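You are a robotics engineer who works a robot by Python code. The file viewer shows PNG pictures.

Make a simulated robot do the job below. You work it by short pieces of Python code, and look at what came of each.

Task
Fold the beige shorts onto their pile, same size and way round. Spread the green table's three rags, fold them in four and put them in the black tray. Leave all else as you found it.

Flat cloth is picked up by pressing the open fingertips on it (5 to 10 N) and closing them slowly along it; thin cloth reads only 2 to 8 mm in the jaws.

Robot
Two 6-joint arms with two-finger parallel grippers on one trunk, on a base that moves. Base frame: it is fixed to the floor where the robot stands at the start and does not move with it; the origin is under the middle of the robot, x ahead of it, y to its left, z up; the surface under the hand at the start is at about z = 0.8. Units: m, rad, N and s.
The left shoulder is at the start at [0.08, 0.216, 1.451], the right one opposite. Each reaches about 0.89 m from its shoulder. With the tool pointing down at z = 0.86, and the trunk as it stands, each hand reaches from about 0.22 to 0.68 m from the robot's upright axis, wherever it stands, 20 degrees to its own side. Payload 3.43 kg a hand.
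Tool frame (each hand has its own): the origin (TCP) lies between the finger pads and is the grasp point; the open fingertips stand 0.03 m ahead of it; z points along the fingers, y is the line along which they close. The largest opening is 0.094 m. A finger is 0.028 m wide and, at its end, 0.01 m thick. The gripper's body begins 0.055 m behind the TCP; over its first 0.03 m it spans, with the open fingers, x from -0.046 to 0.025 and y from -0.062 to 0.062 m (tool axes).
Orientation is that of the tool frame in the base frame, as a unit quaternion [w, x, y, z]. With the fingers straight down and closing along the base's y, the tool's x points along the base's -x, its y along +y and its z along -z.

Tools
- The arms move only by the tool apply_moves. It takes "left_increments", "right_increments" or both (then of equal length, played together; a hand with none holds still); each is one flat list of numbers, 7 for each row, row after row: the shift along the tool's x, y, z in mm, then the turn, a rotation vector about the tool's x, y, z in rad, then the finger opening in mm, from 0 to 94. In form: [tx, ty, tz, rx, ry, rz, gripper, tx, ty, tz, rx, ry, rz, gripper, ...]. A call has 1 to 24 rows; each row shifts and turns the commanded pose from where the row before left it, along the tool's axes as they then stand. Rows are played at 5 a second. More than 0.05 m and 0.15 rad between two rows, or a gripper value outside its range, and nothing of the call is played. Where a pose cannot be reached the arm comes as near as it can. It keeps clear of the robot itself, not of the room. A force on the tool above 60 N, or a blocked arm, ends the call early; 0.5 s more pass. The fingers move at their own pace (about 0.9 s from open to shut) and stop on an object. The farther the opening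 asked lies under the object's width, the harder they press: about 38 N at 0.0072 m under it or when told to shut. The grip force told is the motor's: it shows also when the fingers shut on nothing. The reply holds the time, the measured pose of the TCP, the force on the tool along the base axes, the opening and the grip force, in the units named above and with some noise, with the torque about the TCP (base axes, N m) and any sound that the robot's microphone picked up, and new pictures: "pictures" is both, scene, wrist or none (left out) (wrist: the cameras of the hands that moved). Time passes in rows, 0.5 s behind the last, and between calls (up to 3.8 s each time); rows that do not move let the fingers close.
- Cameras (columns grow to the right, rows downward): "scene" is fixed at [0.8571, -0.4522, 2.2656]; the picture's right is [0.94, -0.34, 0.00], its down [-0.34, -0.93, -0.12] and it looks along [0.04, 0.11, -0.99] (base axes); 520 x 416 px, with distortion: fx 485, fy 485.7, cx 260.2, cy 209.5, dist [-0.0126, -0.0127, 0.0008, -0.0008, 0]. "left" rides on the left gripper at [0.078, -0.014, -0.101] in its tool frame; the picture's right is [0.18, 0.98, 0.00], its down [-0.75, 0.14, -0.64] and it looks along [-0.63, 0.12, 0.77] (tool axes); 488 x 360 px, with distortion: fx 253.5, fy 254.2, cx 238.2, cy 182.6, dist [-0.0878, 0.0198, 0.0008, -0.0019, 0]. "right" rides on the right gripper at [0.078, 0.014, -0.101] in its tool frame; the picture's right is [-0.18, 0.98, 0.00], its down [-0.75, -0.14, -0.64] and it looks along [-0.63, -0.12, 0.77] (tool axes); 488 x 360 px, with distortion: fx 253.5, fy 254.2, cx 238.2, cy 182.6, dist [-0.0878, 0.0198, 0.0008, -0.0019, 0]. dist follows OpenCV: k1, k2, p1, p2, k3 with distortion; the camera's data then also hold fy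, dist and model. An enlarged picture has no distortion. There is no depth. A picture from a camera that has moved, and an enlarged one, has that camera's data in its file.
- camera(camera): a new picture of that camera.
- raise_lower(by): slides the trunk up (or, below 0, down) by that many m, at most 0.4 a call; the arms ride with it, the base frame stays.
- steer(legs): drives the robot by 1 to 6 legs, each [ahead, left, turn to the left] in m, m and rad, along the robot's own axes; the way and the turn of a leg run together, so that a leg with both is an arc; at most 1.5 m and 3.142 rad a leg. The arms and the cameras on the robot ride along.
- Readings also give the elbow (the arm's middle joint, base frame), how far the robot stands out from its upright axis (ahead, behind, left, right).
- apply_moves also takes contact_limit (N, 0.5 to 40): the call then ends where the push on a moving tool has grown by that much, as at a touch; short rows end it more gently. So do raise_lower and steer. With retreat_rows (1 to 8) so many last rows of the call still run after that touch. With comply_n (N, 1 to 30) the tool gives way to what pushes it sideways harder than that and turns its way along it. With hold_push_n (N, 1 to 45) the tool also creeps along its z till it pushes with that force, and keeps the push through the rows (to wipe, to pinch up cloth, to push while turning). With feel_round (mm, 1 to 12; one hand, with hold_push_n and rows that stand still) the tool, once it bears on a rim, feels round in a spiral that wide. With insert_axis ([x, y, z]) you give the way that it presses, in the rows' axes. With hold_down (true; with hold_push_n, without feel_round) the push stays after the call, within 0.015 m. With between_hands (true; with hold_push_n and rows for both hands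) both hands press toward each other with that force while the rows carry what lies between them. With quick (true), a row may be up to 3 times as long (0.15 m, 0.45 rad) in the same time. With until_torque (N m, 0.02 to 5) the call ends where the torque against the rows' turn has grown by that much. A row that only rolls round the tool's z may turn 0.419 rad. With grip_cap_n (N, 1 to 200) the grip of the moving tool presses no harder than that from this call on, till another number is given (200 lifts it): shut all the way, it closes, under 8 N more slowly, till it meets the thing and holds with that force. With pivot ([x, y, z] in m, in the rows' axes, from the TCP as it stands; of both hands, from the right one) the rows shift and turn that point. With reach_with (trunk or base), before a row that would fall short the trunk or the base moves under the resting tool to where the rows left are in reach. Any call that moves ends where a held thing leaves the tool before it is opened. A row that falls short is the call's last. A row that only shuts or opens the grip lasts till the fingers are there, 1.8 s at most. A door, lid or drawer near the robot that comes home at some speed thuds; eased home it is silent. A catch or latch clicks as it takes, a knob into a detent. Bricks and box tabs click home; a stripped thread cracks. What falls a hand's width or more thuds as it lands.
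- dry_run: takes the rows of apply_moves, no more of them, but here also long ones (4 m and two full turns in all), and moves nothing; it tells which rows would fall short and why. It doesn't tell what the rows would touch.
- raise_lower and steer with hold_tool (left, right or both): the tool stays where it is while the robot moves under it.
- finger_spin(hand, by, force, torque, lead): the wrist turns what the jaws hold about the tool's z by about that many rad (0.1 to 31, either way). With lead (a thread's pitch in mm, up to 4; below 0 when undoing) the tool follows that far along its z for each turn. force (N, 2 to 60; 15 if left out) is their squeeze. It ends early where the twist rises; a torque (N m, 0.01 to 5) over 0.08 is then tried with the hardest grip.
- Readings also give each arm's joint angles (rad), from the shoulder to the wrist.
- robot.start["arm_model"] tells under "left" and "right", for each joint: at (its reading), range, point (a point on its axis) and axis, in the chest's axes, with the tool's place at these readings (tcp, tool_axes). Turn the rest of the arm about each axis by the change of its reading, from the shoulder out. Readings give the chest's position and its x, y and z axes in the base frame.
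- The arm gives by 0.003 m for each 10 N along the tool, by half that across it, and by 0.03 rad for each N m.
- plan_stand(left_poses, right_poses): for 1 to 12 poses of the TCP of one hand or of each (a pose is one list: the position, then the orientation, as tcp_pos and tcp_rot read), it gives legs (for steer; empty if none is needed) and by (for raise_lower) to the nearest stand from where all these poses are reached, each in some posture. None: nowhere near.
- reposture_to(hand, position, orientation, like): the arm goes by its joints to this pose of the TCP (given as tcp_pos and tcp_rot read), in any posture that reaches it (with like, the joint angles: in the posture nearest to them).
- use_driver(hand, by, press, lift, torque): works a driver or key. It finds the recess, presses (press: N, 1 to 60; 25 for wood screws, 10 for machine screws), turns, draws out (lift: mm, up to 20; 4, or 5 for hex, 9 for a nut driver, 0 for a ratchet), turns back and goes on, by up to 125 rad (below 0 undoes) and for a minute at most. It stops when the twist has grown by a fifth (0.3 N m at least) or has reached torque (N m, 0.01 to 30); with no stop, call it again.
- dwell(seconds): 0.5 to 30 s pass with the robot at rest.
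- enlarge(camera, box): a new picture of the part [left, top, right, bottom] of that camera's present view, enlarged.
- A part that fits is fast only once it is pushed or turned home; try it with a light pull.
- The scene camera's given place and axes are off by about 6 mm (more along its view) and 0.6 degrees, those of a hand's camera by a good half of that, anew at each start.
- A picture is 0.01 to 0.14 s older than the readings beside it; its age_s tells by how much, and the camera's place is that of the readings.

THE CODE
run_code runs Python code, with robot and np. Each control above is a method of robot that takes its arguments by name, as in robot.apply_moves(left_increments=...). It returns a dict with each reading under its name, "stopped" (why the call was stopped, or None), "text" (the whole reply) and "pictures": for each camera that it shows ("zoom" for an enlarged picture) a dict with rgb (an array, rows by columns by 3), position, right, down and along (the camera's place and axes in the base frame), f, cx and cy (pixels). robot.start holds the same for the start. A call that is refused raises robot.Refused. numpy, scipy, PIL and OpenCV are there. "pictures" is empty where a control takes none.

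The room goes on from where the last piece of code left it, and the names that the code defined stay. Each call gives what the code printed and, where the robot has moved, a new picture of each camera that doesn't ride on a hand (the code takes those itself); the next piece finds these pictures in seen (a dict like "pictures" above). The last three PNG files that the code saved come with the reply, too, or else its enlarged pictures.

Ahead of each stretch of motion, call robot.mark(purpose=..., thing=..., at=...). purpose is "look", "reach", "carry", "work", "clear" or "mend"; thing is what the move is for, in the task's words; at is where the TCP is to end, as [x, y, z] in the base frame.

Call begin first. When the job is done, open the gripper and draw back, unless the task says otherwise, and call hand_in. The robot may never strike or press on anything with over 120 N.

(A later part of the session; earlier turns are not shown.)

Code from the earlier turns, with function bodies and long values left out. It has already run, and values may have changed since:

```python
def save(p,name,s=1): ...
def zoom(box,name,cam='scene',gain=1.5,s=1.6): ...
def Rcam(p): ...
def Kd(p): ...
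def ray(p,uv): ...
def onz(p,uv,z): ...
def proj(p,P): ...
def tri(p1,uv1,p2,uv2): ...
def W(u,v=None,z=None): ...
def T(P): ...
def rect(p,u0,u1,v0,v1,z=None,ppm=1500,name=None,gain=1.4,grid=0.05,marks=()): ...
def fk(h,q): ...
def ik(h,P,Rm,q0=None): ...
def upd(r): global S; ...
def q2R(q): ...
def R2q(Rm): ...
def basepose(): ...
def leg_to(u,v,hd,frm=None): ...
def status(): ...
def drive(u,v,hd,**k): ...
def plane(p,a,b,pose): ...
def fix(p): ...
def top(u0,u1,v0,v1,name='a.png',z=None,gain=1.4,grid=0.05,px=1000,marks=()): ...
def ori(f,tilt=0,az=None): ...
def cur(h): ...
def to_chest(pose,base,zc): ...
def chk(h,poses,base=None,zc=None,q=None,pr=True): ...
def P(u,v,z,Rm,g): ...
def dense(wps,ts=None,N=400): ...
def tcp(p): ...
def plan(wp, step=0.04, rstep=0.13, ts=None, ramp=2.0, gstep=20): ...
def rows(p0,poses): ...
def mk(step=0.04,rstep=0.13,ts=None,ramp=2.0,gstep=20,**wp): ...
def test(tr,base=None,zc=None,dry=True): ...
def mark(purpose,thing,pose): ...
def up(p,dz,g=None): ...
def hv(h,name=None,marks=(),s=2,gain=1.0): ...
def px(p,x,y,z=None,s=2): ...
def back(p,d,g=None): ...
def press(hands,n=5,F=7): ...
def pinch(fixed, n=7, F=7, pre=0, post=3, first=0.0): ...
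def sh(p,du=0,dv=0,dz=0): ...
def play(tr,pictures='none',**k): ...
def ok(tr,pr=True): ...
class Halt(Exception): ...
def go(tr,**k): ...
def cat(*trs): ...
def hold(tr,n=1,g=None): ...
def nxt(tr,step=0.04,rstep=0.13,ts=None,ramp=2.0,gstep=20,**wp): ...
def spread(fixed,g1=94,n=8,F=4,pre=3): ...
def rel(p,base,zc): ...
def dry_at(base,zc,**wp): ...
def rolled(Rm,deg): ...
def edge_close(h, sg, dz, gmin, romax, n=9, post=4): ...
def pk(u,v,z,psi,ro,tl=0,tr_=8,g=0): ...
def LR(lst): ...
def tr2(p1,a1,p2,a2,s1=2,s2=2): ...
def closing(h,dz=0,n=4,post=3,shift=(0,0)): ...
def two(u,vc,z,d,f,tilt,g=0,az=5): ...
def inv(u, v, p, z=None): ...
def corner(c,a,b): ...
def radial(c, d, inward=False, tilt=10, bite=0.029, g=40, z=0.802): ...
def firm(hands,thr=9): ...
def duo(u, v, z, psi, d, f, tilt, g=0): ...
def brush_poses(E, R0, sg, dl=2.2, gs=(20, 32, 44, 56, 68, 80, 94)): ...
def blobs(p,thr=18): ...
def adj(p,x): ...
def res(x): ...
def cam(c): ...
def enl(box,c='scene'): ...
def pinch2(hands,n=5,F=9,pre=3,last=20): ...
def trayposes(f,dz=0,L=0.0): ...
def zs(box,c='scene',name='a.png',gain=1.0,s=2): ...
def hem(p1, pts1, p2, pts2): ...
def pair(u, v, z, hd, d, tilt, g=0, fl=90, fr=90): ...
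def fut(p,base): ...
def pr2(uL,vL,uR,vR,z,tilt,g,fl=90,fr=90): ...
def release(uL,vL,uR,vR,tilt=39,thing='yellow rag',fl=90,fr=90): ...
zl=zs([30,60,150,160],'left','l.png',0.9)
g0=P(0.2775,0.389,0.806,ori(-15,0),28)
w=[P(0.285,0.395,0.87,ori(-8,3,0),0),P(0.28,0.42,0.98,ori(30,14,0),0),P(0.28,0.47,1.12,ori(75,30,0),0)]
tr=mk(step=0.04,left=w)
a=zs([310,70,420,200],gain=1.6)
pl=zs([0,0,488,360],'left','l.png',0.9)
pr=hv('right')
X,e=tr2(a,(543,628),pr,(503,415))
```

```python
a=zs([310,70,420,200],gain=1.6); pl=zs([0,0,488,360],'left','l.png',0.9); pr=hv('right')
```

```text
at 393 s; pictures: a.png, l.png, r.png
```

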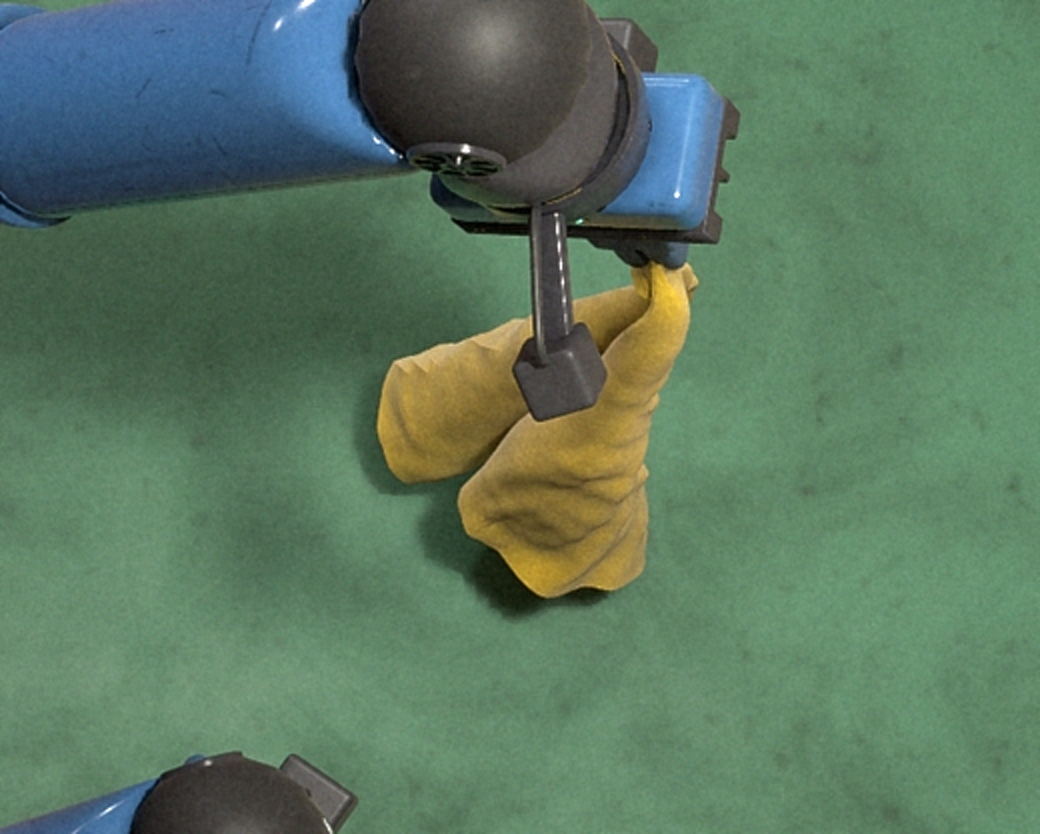

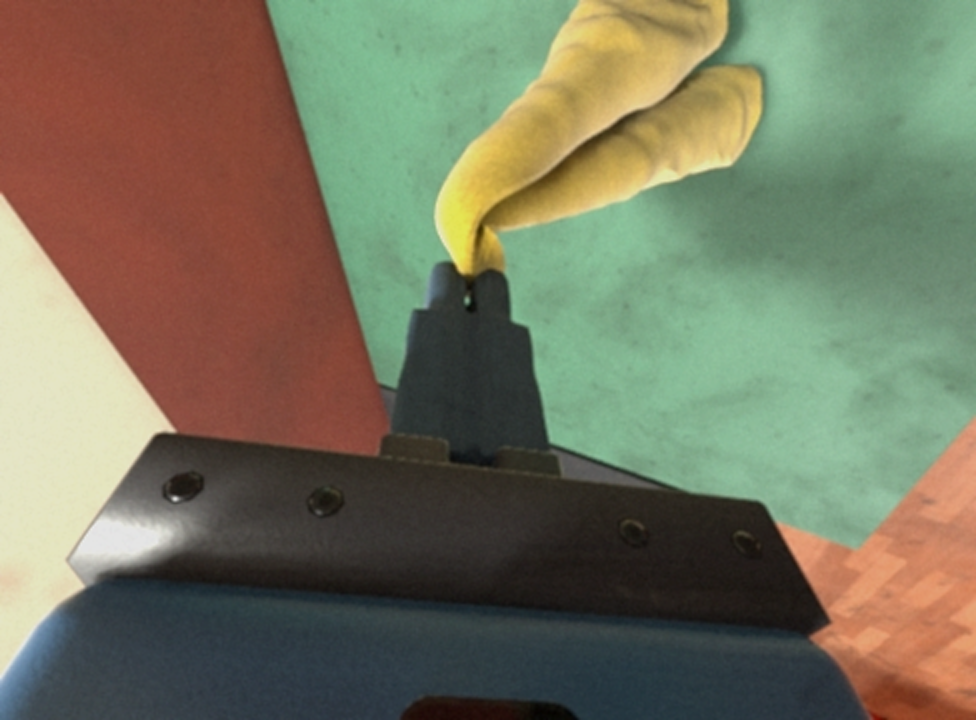

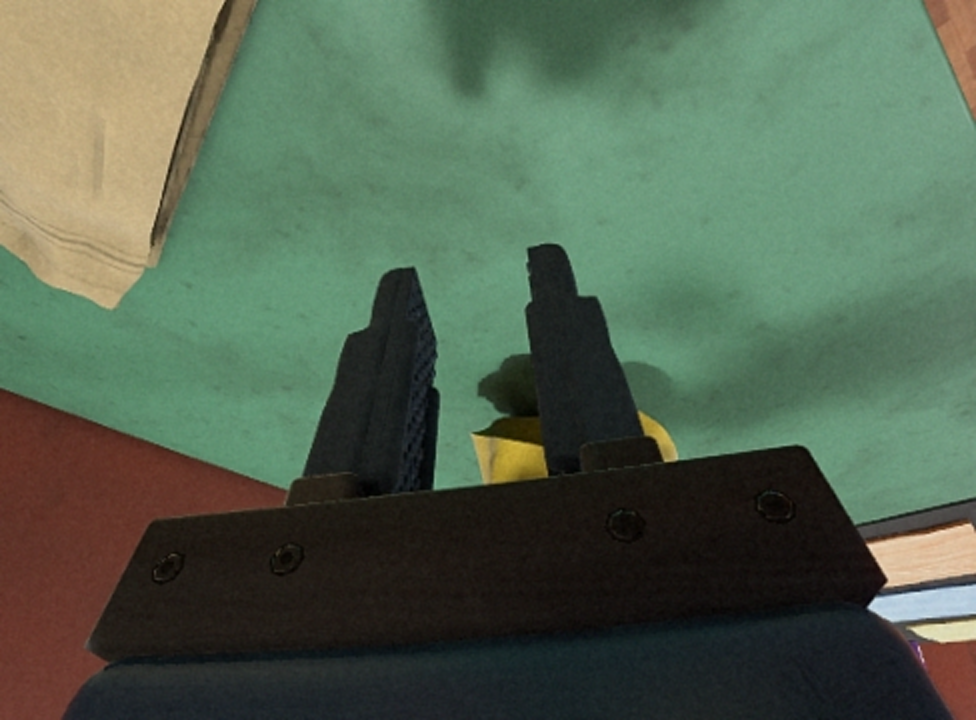

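```python
w=[P(0.37,0.42,1.125,ori(55,30,-5),0),P(0.44,0.375,1.10,ori(35,28,-12),0),P(0.39,0.405,1.045,ori(35,26,-15),0),P(0.29,0.47,0.96,ori(38,26,-18),0),P(0.17,0.545,0.875,ori(42,28,-20),0)]
tr=mk(step=0.032,left=w); test(tr)
mark('mend','yellow rag',w[-1]); go(tr); status()
a=top(0.05,0.55,0.2,0.7,'a.png',gain=1.4); pl=zs([0,0,488,360],'left','l.png',0.9); pr=hv('right')
```

```text
left 20 rows; ik err 0.0000 margin 0.05 dq 0.15 elbow z 1.07 bad [] q [-0.07 -0.3   2.01  0.13 -1.25  0.81]
every row is in reach
t 397.2 stopped None base [-0.265  0.39  -1.038] chest z 1.43
left tcp [0.157  0.5501 0.9015] z [ 0.44 -0.16 -0.89] y [-0.57  0.71 -0.41] F [-0.3  0.4  0.1] w 0.0017 gf 37.9 q [-0.08 -0.28  0.    2.01  0.12 -1.25  0.81] elb [-0.25  0.61  1.07]
right tcp [0.1323 0.2467 0.9584] z [ 0.24  0.08 -0.97] y [-0.75  0.65 -0.13] F [-0.9  1.1 -0.2] w 0.0302 gf 0.1 q [-0.22 -0.17  0.    2.14  0.03 -1.72 -0.66] elb [-0.22  0.17  1.07]
at 397 s; pictures: scene, a.png, l.png, r.png
```

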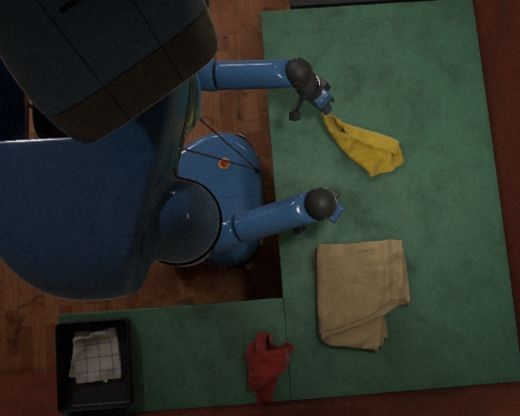

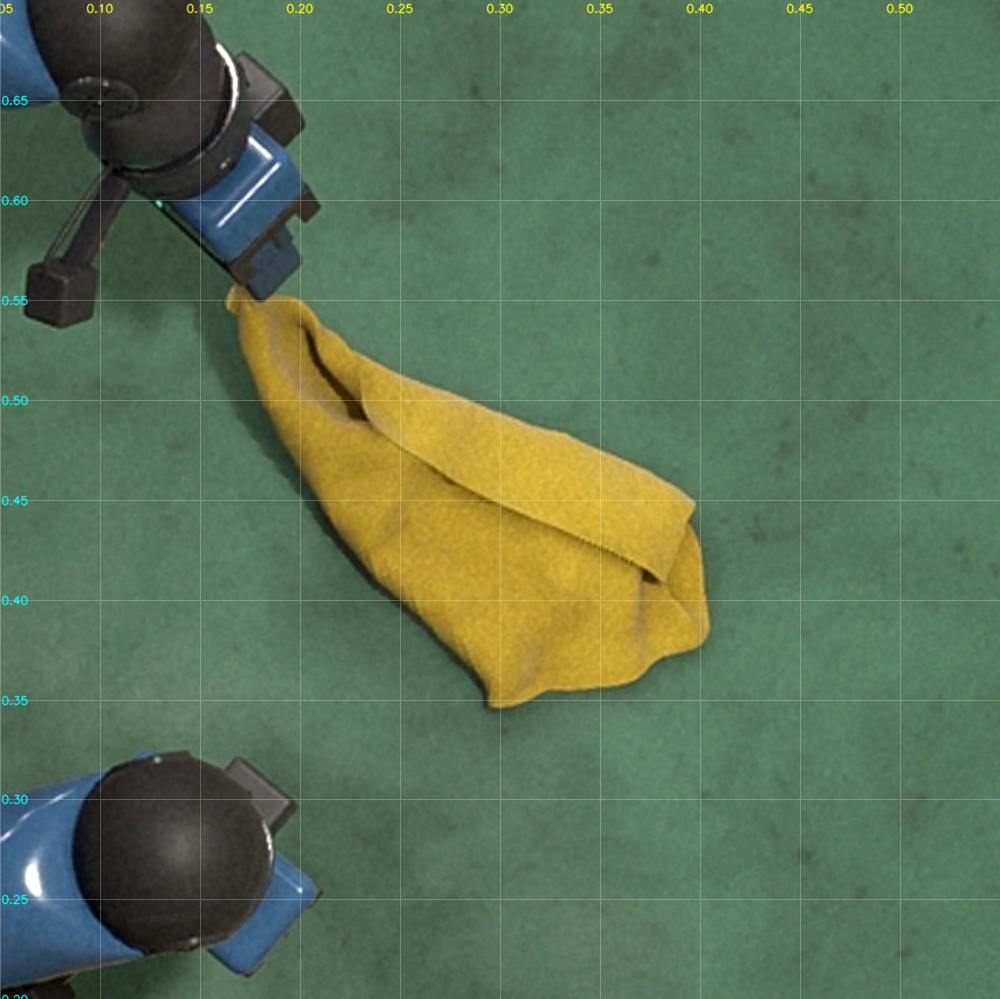

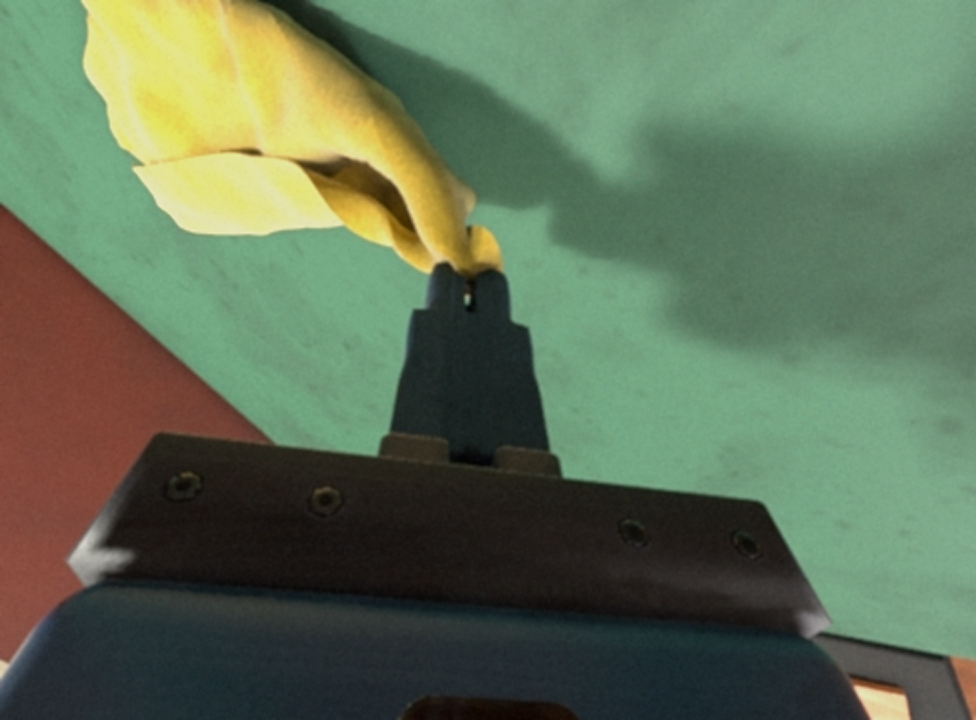

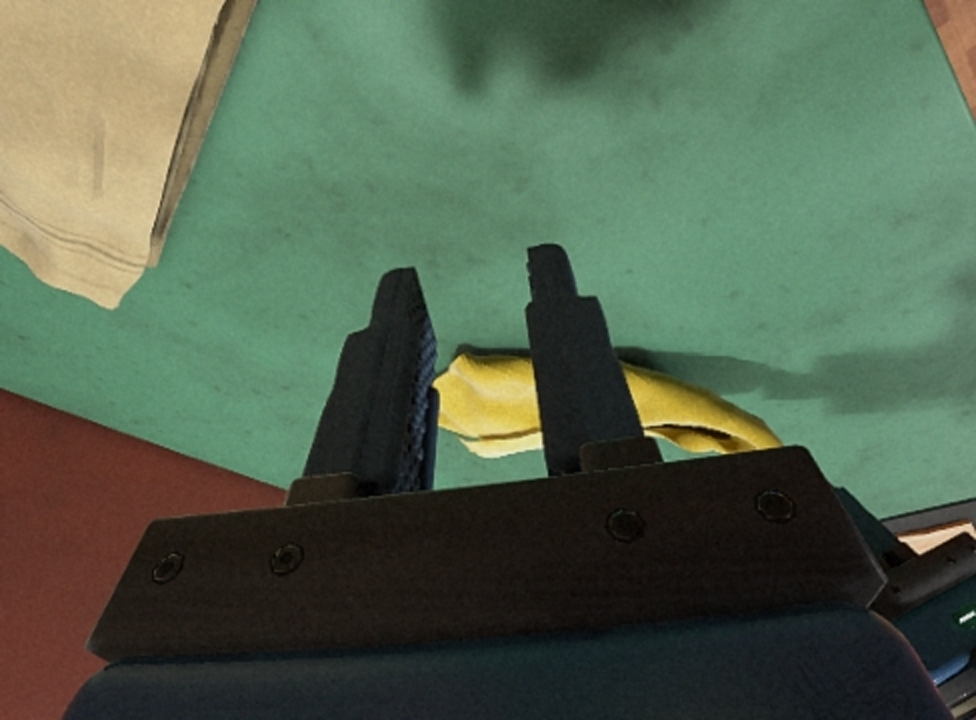

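```python
a=zs([345,120,415,185],gain=1.7); zl=zs([30,40,190,135],'left','l.png',0.8); zr=zs([205,165,335,245],'right','r.png',1.3)
```

```text
at 397 s; pictures: a.png, l.png, r.png
```

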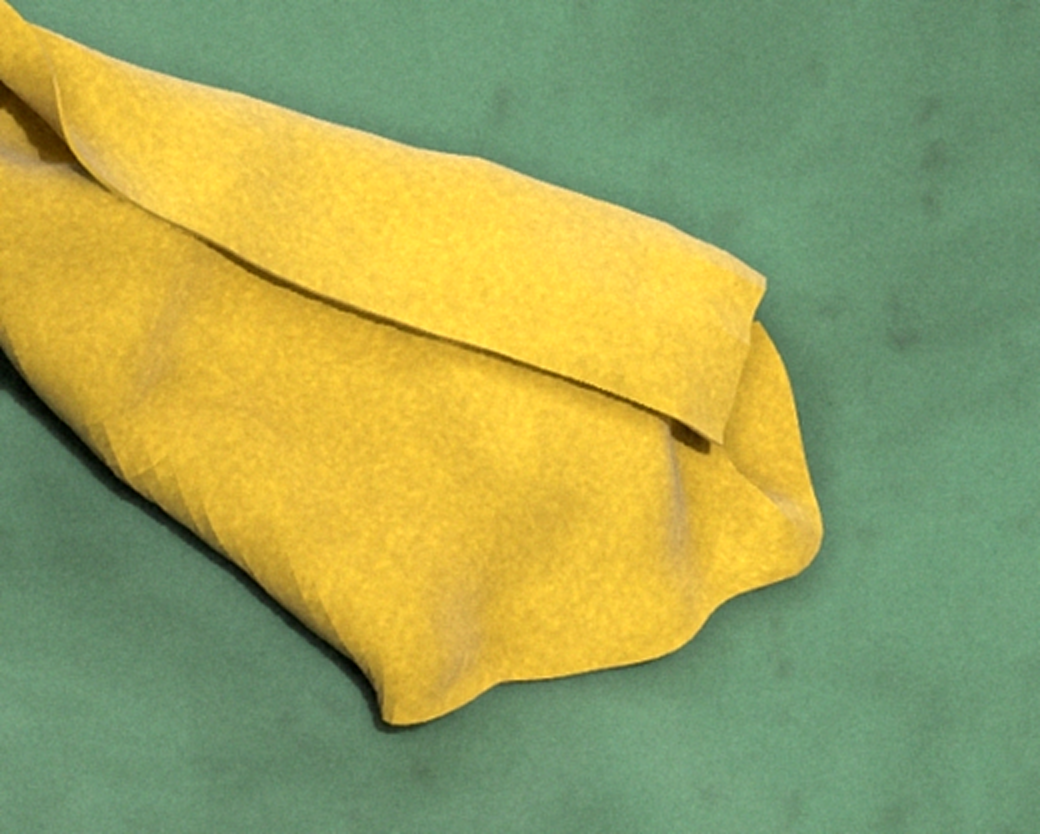

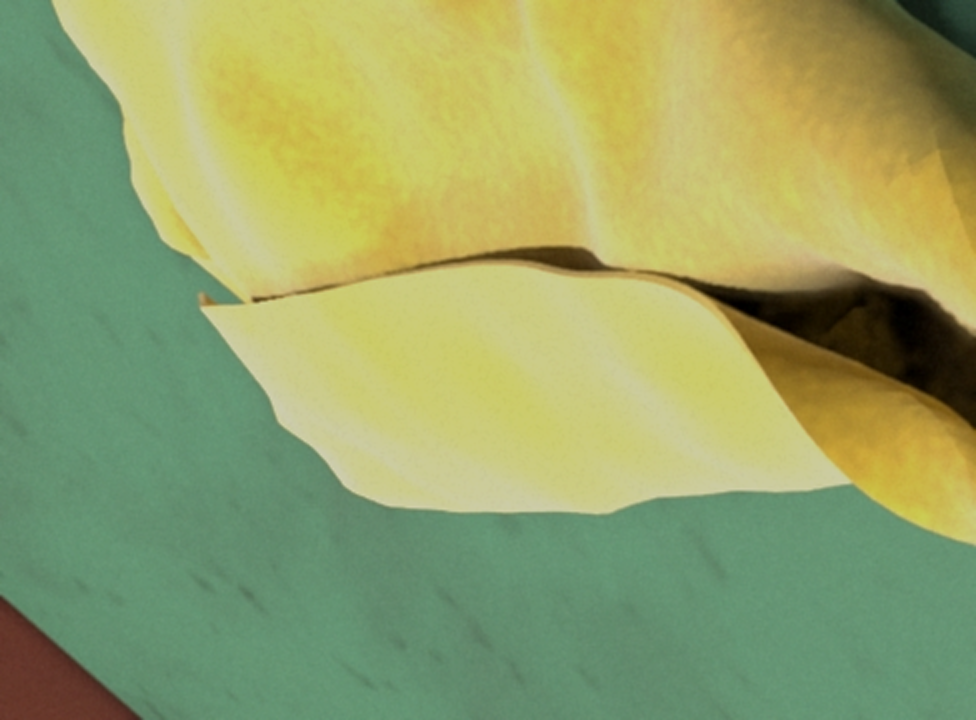

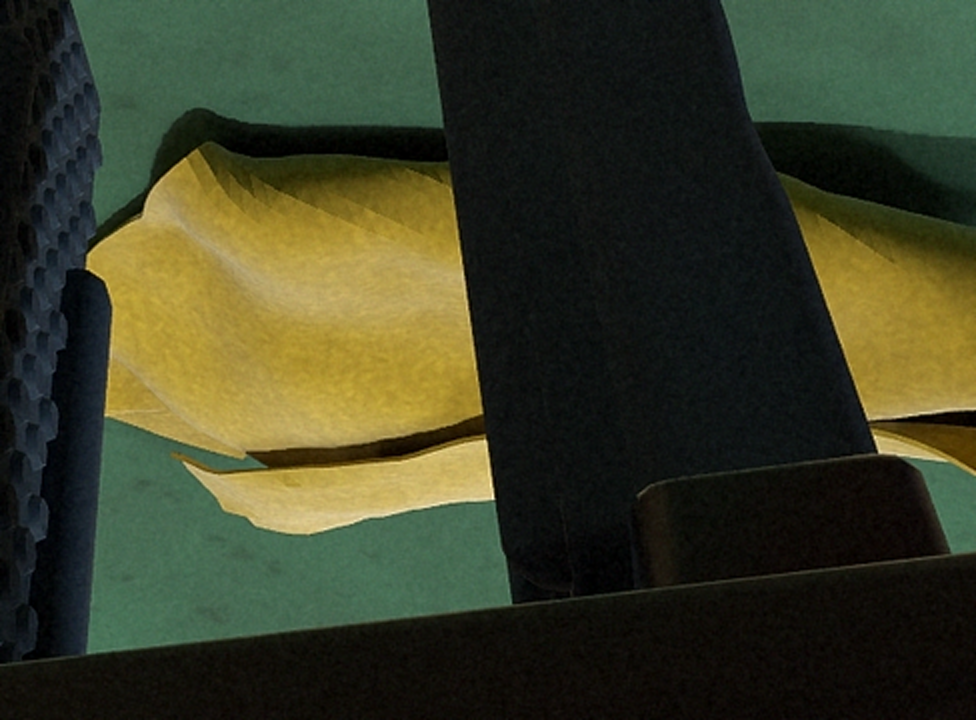

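```python
print('tip',tr2(a,(722,442),zl,(201,298)),tr2(a,(722,442),zr,(172,456)),tr2(zr,(172,456),zl,(201,298)))
print('end',tr2(a,(765,283),zl,(345,487)),tr2(a,(765,283),zr,(270,528)))
hem(a,[(670,415),(600,390),(500,356),(400,324),(250,263),(110,190)],zr,[(172,456),(210,470),(290,467),(400,456),(485,434),(700,420),(870,422)])
print('under',tr2(a,(820,540),zl,(132,180)),tr2(a,(388,722),zr,(203,143)))
print(px(zr,265,467,0.82),px(zr,245,455,0.815))
```

```text
tip (array([0.3774, 0.4049, 0.8195]), np.float64(0.0002)) (array([0.3791, 0.4049, 0.816 ]), np.float64(0.0019)) (array([0.3794, 0.4039, 0.8173]), np.float64(0.0021))
end (array([0.3918, 0.4424, 0.819 ]), np.float64(0.0009)) (array([0.393 , 0.4443, 0.8149]), np.float64(0.0012))
(670, 415) (array([0.3651, 0.412 , 0.8216]), np.float64(0.0002))
(600, 390) (array([0.3484, 0.4187, 0.8242]), np.float64(0.0001))
(500, 356) (array([0.3249, 0.428 , 0.8266]), np.float64(0.0002))
(400, 324) (array([0.3022, 0.4379, 0.8252]), np.float64(0.0002))
(250, 263) (array([0.2668, 0.4545, 0.8291]), np.float64(0.001))
(110, 190) (array([0.2361, 0.4724, 0.8335]), np.float64(0.0029))
under (array([0.4006, 0.3785, 0.8035]), np.float64(0.0095)) (array([0.2959, 0.3468, 0.8004]), np.float64(0.0002))
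[0.3612 0.4181 0.82  ] [0.3676 0.4167 0.815 ]
at 397 s; pictures: none, as the robot has not moved
```

```python
def scoop(c,az,f,tilt,g,ins,zlow,side=0.0):
    # pose with the lower finger's inner tip edge `ins` beyond hem point c (along az), its lowest edge at zlow
    Rm=ori(f,tilt,az); d=np.array([np.cos(np.radians(az)),np.sin(np.radians(az)),0]); y=Rm[:,1]*np.sign(Rm[2,1])
    E=np.array([c[0],c[1],zlow+0.010*np.sin(np.radians(tilt))])+d*ins
    return (E+y*g/2000,Rm,float(g))
c=np.array([0.378,0.405])+0.009*np.array([np.cos(np.radians(152)),np.sin(np.radians(152))])
for f in (152,-28):
    s0=scoop(c,62,f,50,26,-0.02,0.835); s1=scoop(c,62,f,50,26,-0.008,0.806); s2=scoop(c,62,f,50,26,0.014,0.806)
    mid=P(0.25,0.30,0.91,ori((50+f)/2,30,55),28)
    tr=mk(right=[mid,s0,s1,s2]); print(f); test(tr)
```

```text
152
right 18 rows; ik err 0.0045 margin 0.00 dq 0.24 elbow z 1.07 bad [16, 17] q [-0.22  0.53  0.65  0.95 -0.79 -3.  ]
right hand would fall short: row 17 (row 17: joint 6 at its end (1 is at the shoulder); short by 0.005 m and 0.0 rad; another posture of the arm reaches the last pose; with reach_with the robot looks for a place from which the rows are in reach)
-28
right 16 rows; ik err 0.0000 margin 0.29 dq 0.24 elbow z 1.07 bad [] q [-0.21  0.55  0.59  1.   -0.78  0.07]
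every row is in reach
at 397 s; pictures: scene
```

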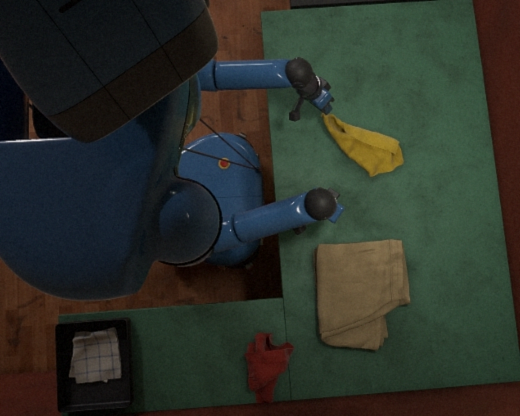

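```python
f=-28
s0=scoop(c,62,f,50,26,-0.025,0.835); s1=scoop(c,62,f,50,26,-0.010,0.808)
tr=mk(right=[P(0.25,0.30,0.91,ori(11,30,55),28),s0,s1]); mark('mend','yellow rag',s1); go(tr); status()
pr=hv('right'); zl=zs([30,40,190,135],'left','l.png',0.8); zr=zs([150,60,330,195],'right','a.png',1.3)
```

```text
t 400.9 stopped None base [-0.265  0.39  -1.038] chest z 1.43
left tcp [0.157  0.5507 0.9011] z [ 0.44 -0.16 -0.88] y [-0.57  0.71 -0.41] F [-0.8  0.8 -0.5] w 0.0017 gf 38.3 q [-0.07 -0.29  0.    2.01  0.12 -1.24  0.81] elb [-0.25  0.61  1.07]
right tcp [0.3582 0.3874 0.8452] z [ 0.36  0.68 -0.64] y [0.3  0.57 0.77] F [-0.6 -0.4 -0.5] w 0.0273 gf 0.1 q [-0.17  0.48  0.    0.72  0.96 -0.86  0.11] elb [0.01 0.2  1.13]
at 401 s; pictures: scene, r.png, l.png, a.png
```

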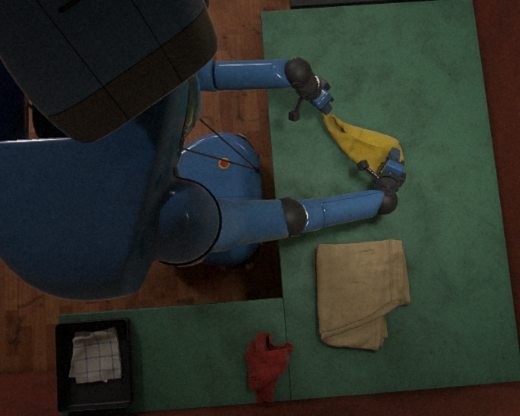

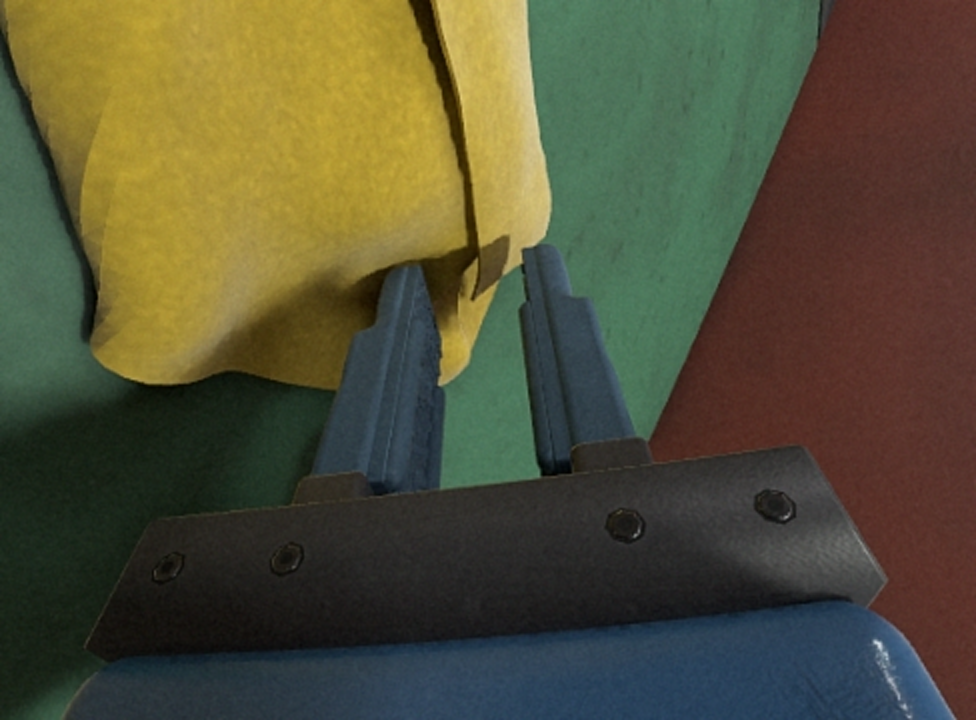

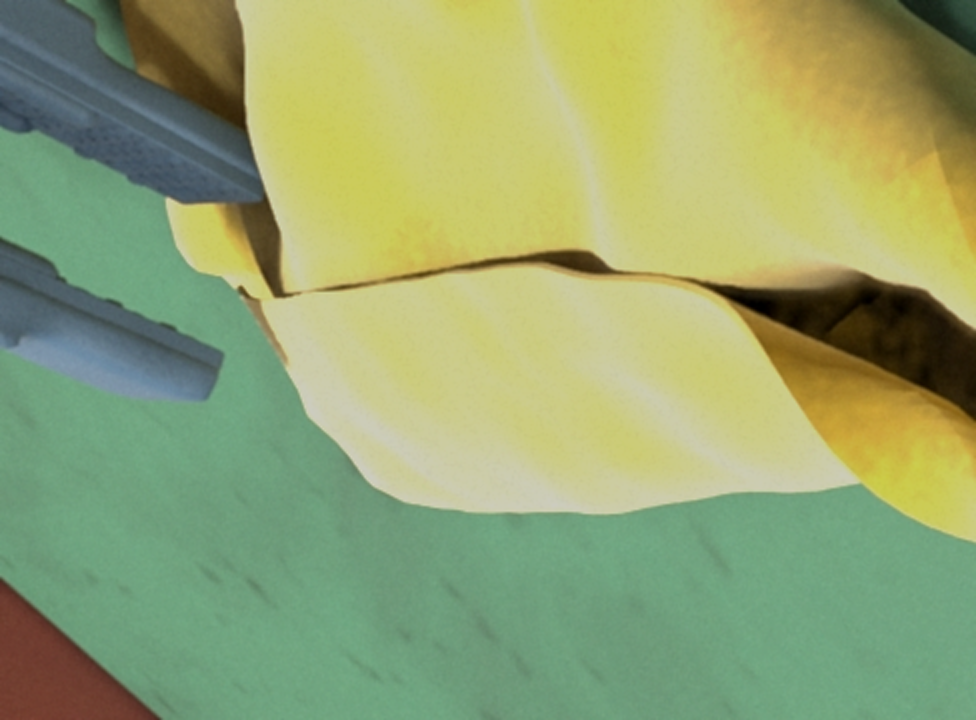

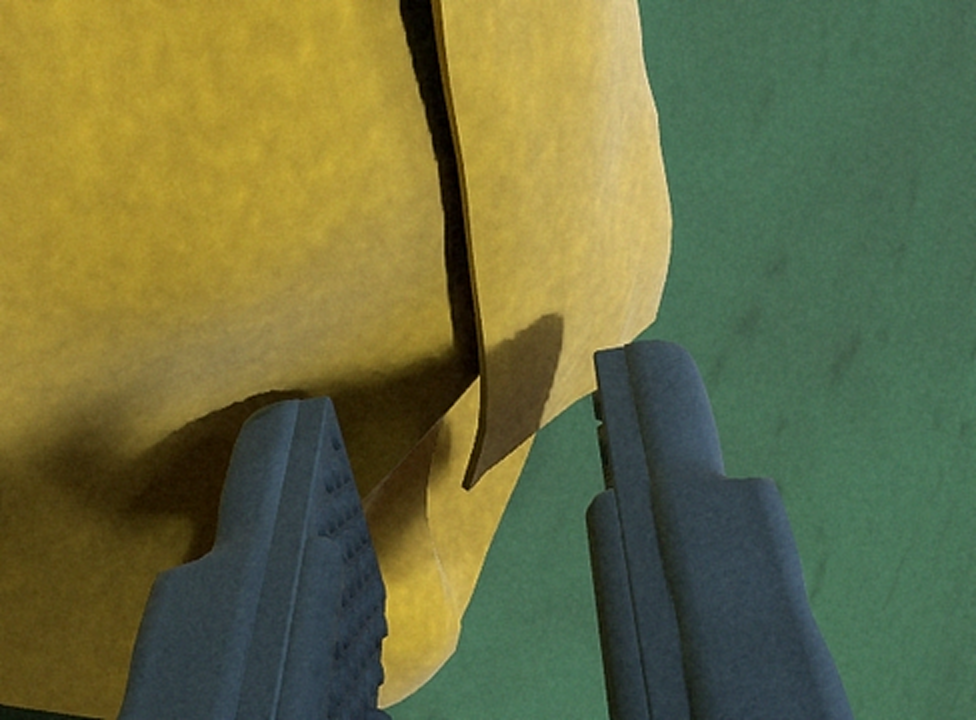

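```python
X,e=tr2(zr,(468,488),zl,(240,290)); print(X,e)
for z in (0.819,0.823): print(px(zr,468,488,z),px(zr,480,370,z+0.003))
```

```text
[0.3701 0.4098 0.8192] 0.0024
[0.3721 0.4108 0.819 ] [0.3606 0.4201 0.822 ]
[0.3674 0.409  0.823 ] [0.3562 0.418  0.826 ]
at 401 s; pictures: none, as the robot has not moved
```

```python
c=np.array([0.370,0.410])+0.008*np.array([np.cos(np.radians(150)),np.sin(np.radians(150))])
s1=scoop(c,61,-29,50,26,-0.006,0.8065); s2=scoop(c,61,-29,50,26,0.013,0.8065)
mark('mend','yellow rag',s2); go(mk(step=0.01,ramp=1.5,right=[s1,s2]))
zl=zs([30,40,190,135],'left','l.png',0.8); zr=zs([150,60,330,195],'right','r.png',1.3); status()
```

```text
t 402.3 stopped None base [-0.265  0.39  -1.038] chest z 1.43
left tcp [0.157  0.5506 0.9011] z [ 0.44 -0.16 -0.88] y [-0.57  0.71 -0.41] F [-0.7  0.7 -0.4] w 0.0017 gf 37.5 q [-0.07 -0.29  0.    2.01  0.12 -1.24  0.81] elb [-0.25  0.61  1.07]
right tcp [0.3622 0.4128 0.8435] z [ 0.37  0.67 -0.64] y [0.31 0.56 0.77] F [-3.  -0.  -0.5] w 0.0273 gf 0.1 q [-0.22  0.51  0.    0.66  0.97 -0.78  0.13] elb [0.01 0.22 1.13]
at 402 s; pictures: scene, l.png, r.png
```

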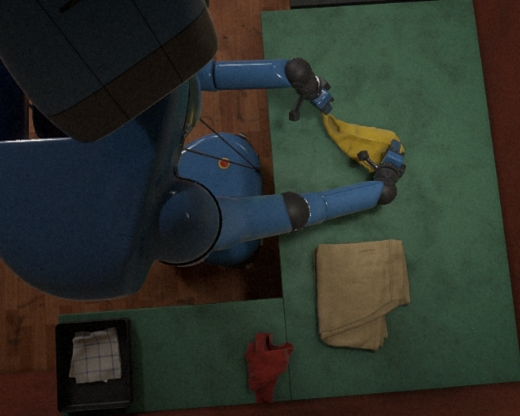

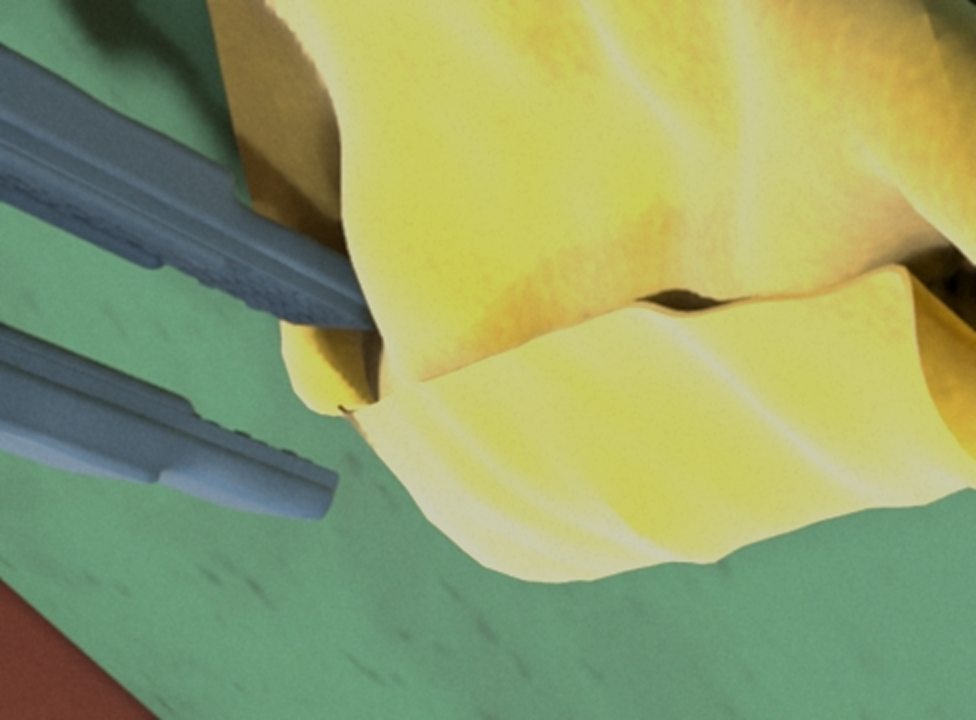

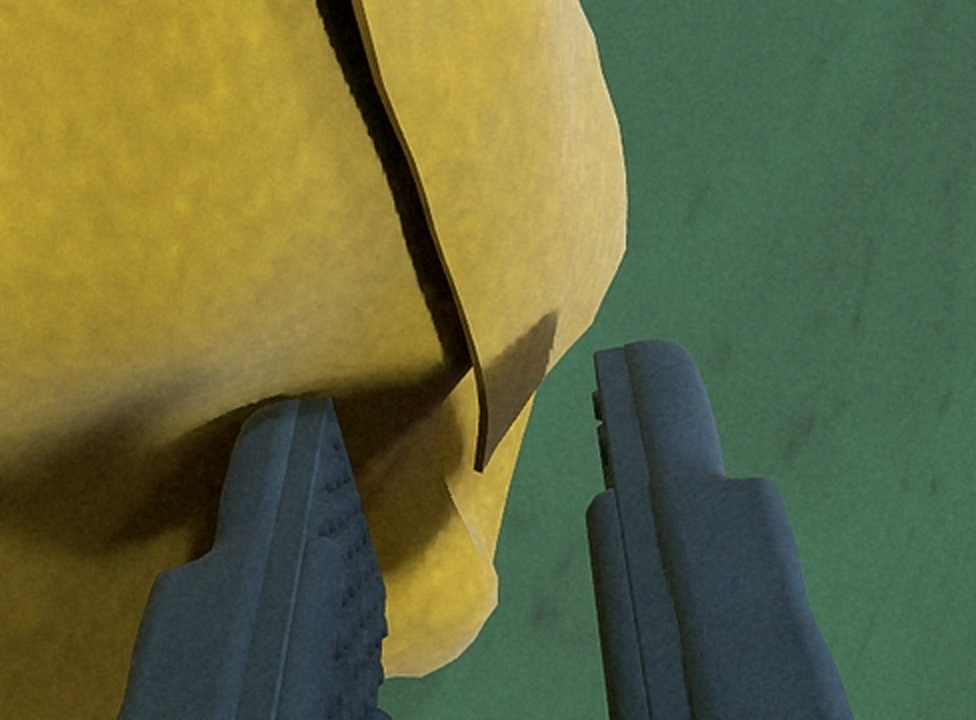

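```python
X,e=tr2(zr,(479,471),zl,(341,408)); print('tip',X,e)
cr=cur('right'); print('in tool',cr[1].T@(X-cr[0]))
print('hump edge under hem',tr2(zr,(470,368),zl,(382,398)))
print('under end',tr2(zr,(497,580),zl,(300,398)),tr2(zr,(400,677),zl,(283,325)))
print('fold end',tr2(zr,(594,322),zl,(430,520)), tr2(zr,(545,375),zl,(380,458)))
E=cr[0]-cr[1][:,1]*0.013; print('lower inner edge',E,'ends',E+0.014*cr[1][:,0],E-0.014*cr[1][:,0])
```

```text
tip [0.3697 0.4353 0.8216] 0.0031
in tool [ 0.00435549 -0.00188461  0.00192441]
hump edge under hem (array([0.3574, 0.441 , 0.8219]), np.float64(0.007))
under end (array([0.3829, 0.4275, 0.8204]), np.float64(0.0039)) (array([0.3906, 0.4129, 0.8081]), np.float64(0.0042))
fold end (array([0.3753, 0.4591, 0.8216]), np.float64(0.0028)) (array([0.3667, 0.4469, 0.8251]), np.float64(0.0044))
lower inner edge [0.36928616 0.4256751  0.81429141] ends [0.35706739 0.43250886 0.81432686] [0.38150494 0.41884134 0.81425595]
at 402 s; pictures: none, as the robot has not moved
```

```python
cr=cur('right'); Rm=cr[1]
def tl(x,y,z,g): return (cr[0]+Rm@np.array([x,y,z])/1000,Rm,float(g))
ps=[tl(-1,4,0,22),tl(-2,6,2,18),tl(-2,5,7,14),tl(-2,3,11,14),tl(-2,1,12,0),tl(-2,1,12,0),tl(-2,1,12,0),tl(-2,1,12,0)]
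mark('mend','yellow rag',ps[-1]); go({'right':ps}); firm(['right'])
zl=zs([30,40,190,135],'left','l.png',0.8); zr=zs([150,60,330,195],'right','r.png',1.3); status()
```

```text
>> ['left_mean force: [-0.45, 0.91, -0.48]', 'right_mean force: [-2.03, -0.8, -0.1]']
t 403.9 stopped None base [-0.265  0.39  -1.038] chest z 1.43
left tcp [0.1571 0.5506 0.901 ] z [ 0.44 -0.16 -0.88] y [-0.57  0.71 -0.41] F [-0.6  0.8 -0.5] w 0.0017 gf 38.2 q [-0.07 -0.29  0.    2.01  0.12 -1.24  0.81] elb [-0.25  0.61  1.07]
right tcp [0.3692 0.4206 0.8374] z [ 0.37  0.67 -0.64] y [0.32 0.56 0.77] F [-1.8 -1.2  0.1] w 0.0006 gf 38.0 q [-0.24  0.6   0.    0.49  1.05 -0.72  0.03] elb [0.04 0.23 1.15]
at 404 s; pictures: scene, l.png, r.png
```

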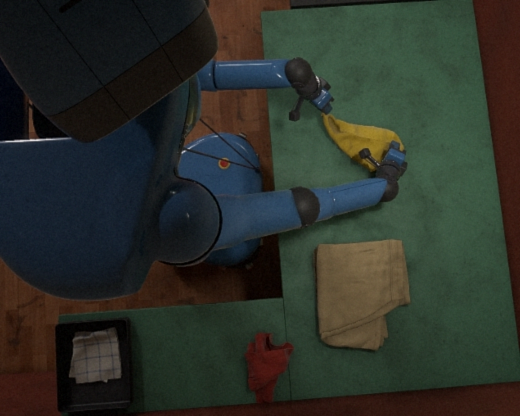

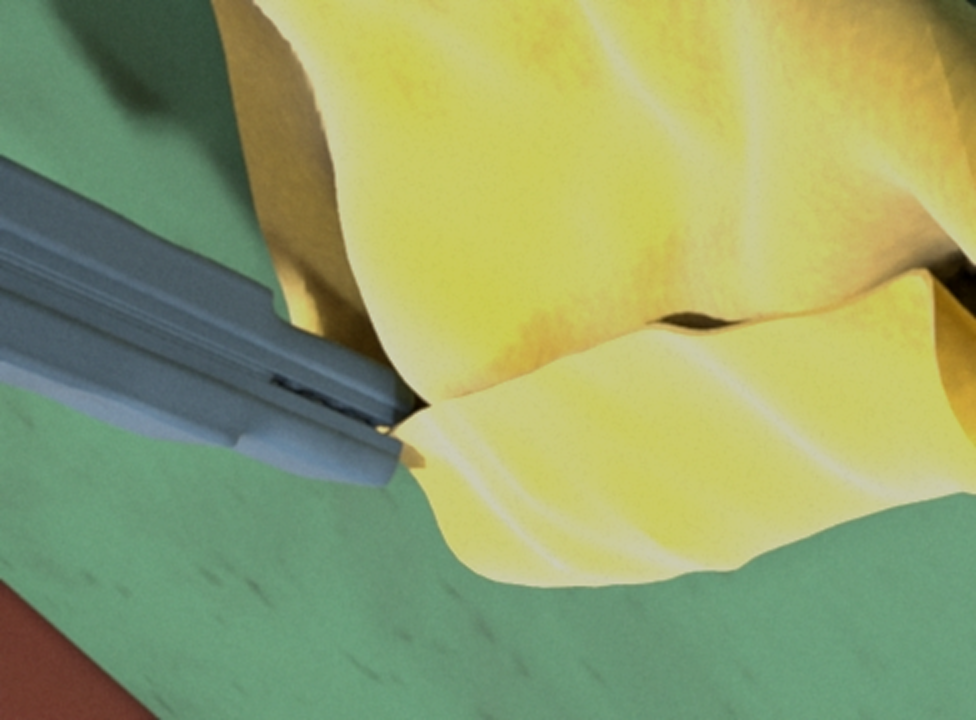

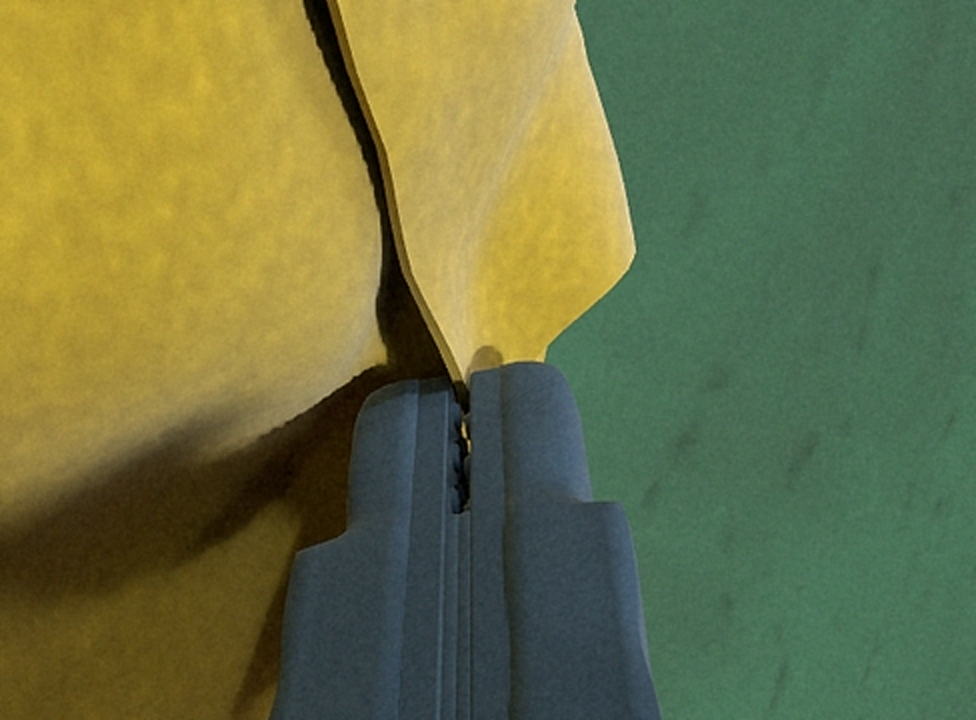

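```python
cl,cr=cur('left'),cur('right'); print(cl[0],cr[0])
w=[(P(0.18,0.545,0.90,ori(30,26,-18),0),P(0.383,0.435,0.86,ori(-33,45,55),0)),
   (P(0.22,0.555,0.96,ori(0,24,-10),0),P(0.385,0.39,0.945,ori(-48,34,40),0))]
tr=mk(step=0.025,**LR(w)); test(tr); mark('mend','yellow rag',w[-1][1]); go(tr); status()
a=top(0.05,0.55,0.2,0.7,'a.png',gain=1.4); pl=zs([0,0,488,360],'left','l.png',0.9); pr=hv('right')
```

```text
[0.17036501 0.54589676 0.87452209] [0.3803714  0.44075439 0.81815324]
left 8 rows; ik err 0.0000 margin 0.39 dq 0.11 elbow z 1.07 bad [] q [-0.09 -0.08  2.11  0.03 -1.62  0.11]
right 8 rows; ik err 0.0000 margin 0.62 dq 0.22 elbow z 1.11 bad [] q [-0.29  0.39  1.39  0.25 -1.24  1.09]
every row is in reach
t 406.0 stopped None base [-0.265  0.39  -1.038] chest z 1.43
left tcp [0.2086 0.5573 0.9877] z [ 0.4  -0.07 -0.91] y [ 0.01  1.   -0.07] F [-0.8  1.1  0.4] w 0.0017 gf 38.2 q [-0.09 -0.07  0.    2.1   0.03 -1.62  0.12] elb [-0.17  0.6   1.07]
right tcp [0.3714 0.3797 0.9694] z [ 0.43  0.36 -0.83] y [0.61 0.56 0.56] F [-1.5 -1.4 -1.3] w 0.0006 gf 38.0 q [-0.29  0.4   0.    1.38  0.24 -1.24  1.09] elb [-0.02  0.22  1.11]
at 406 s; pictures: scene, a.png, l.png, r.png
```

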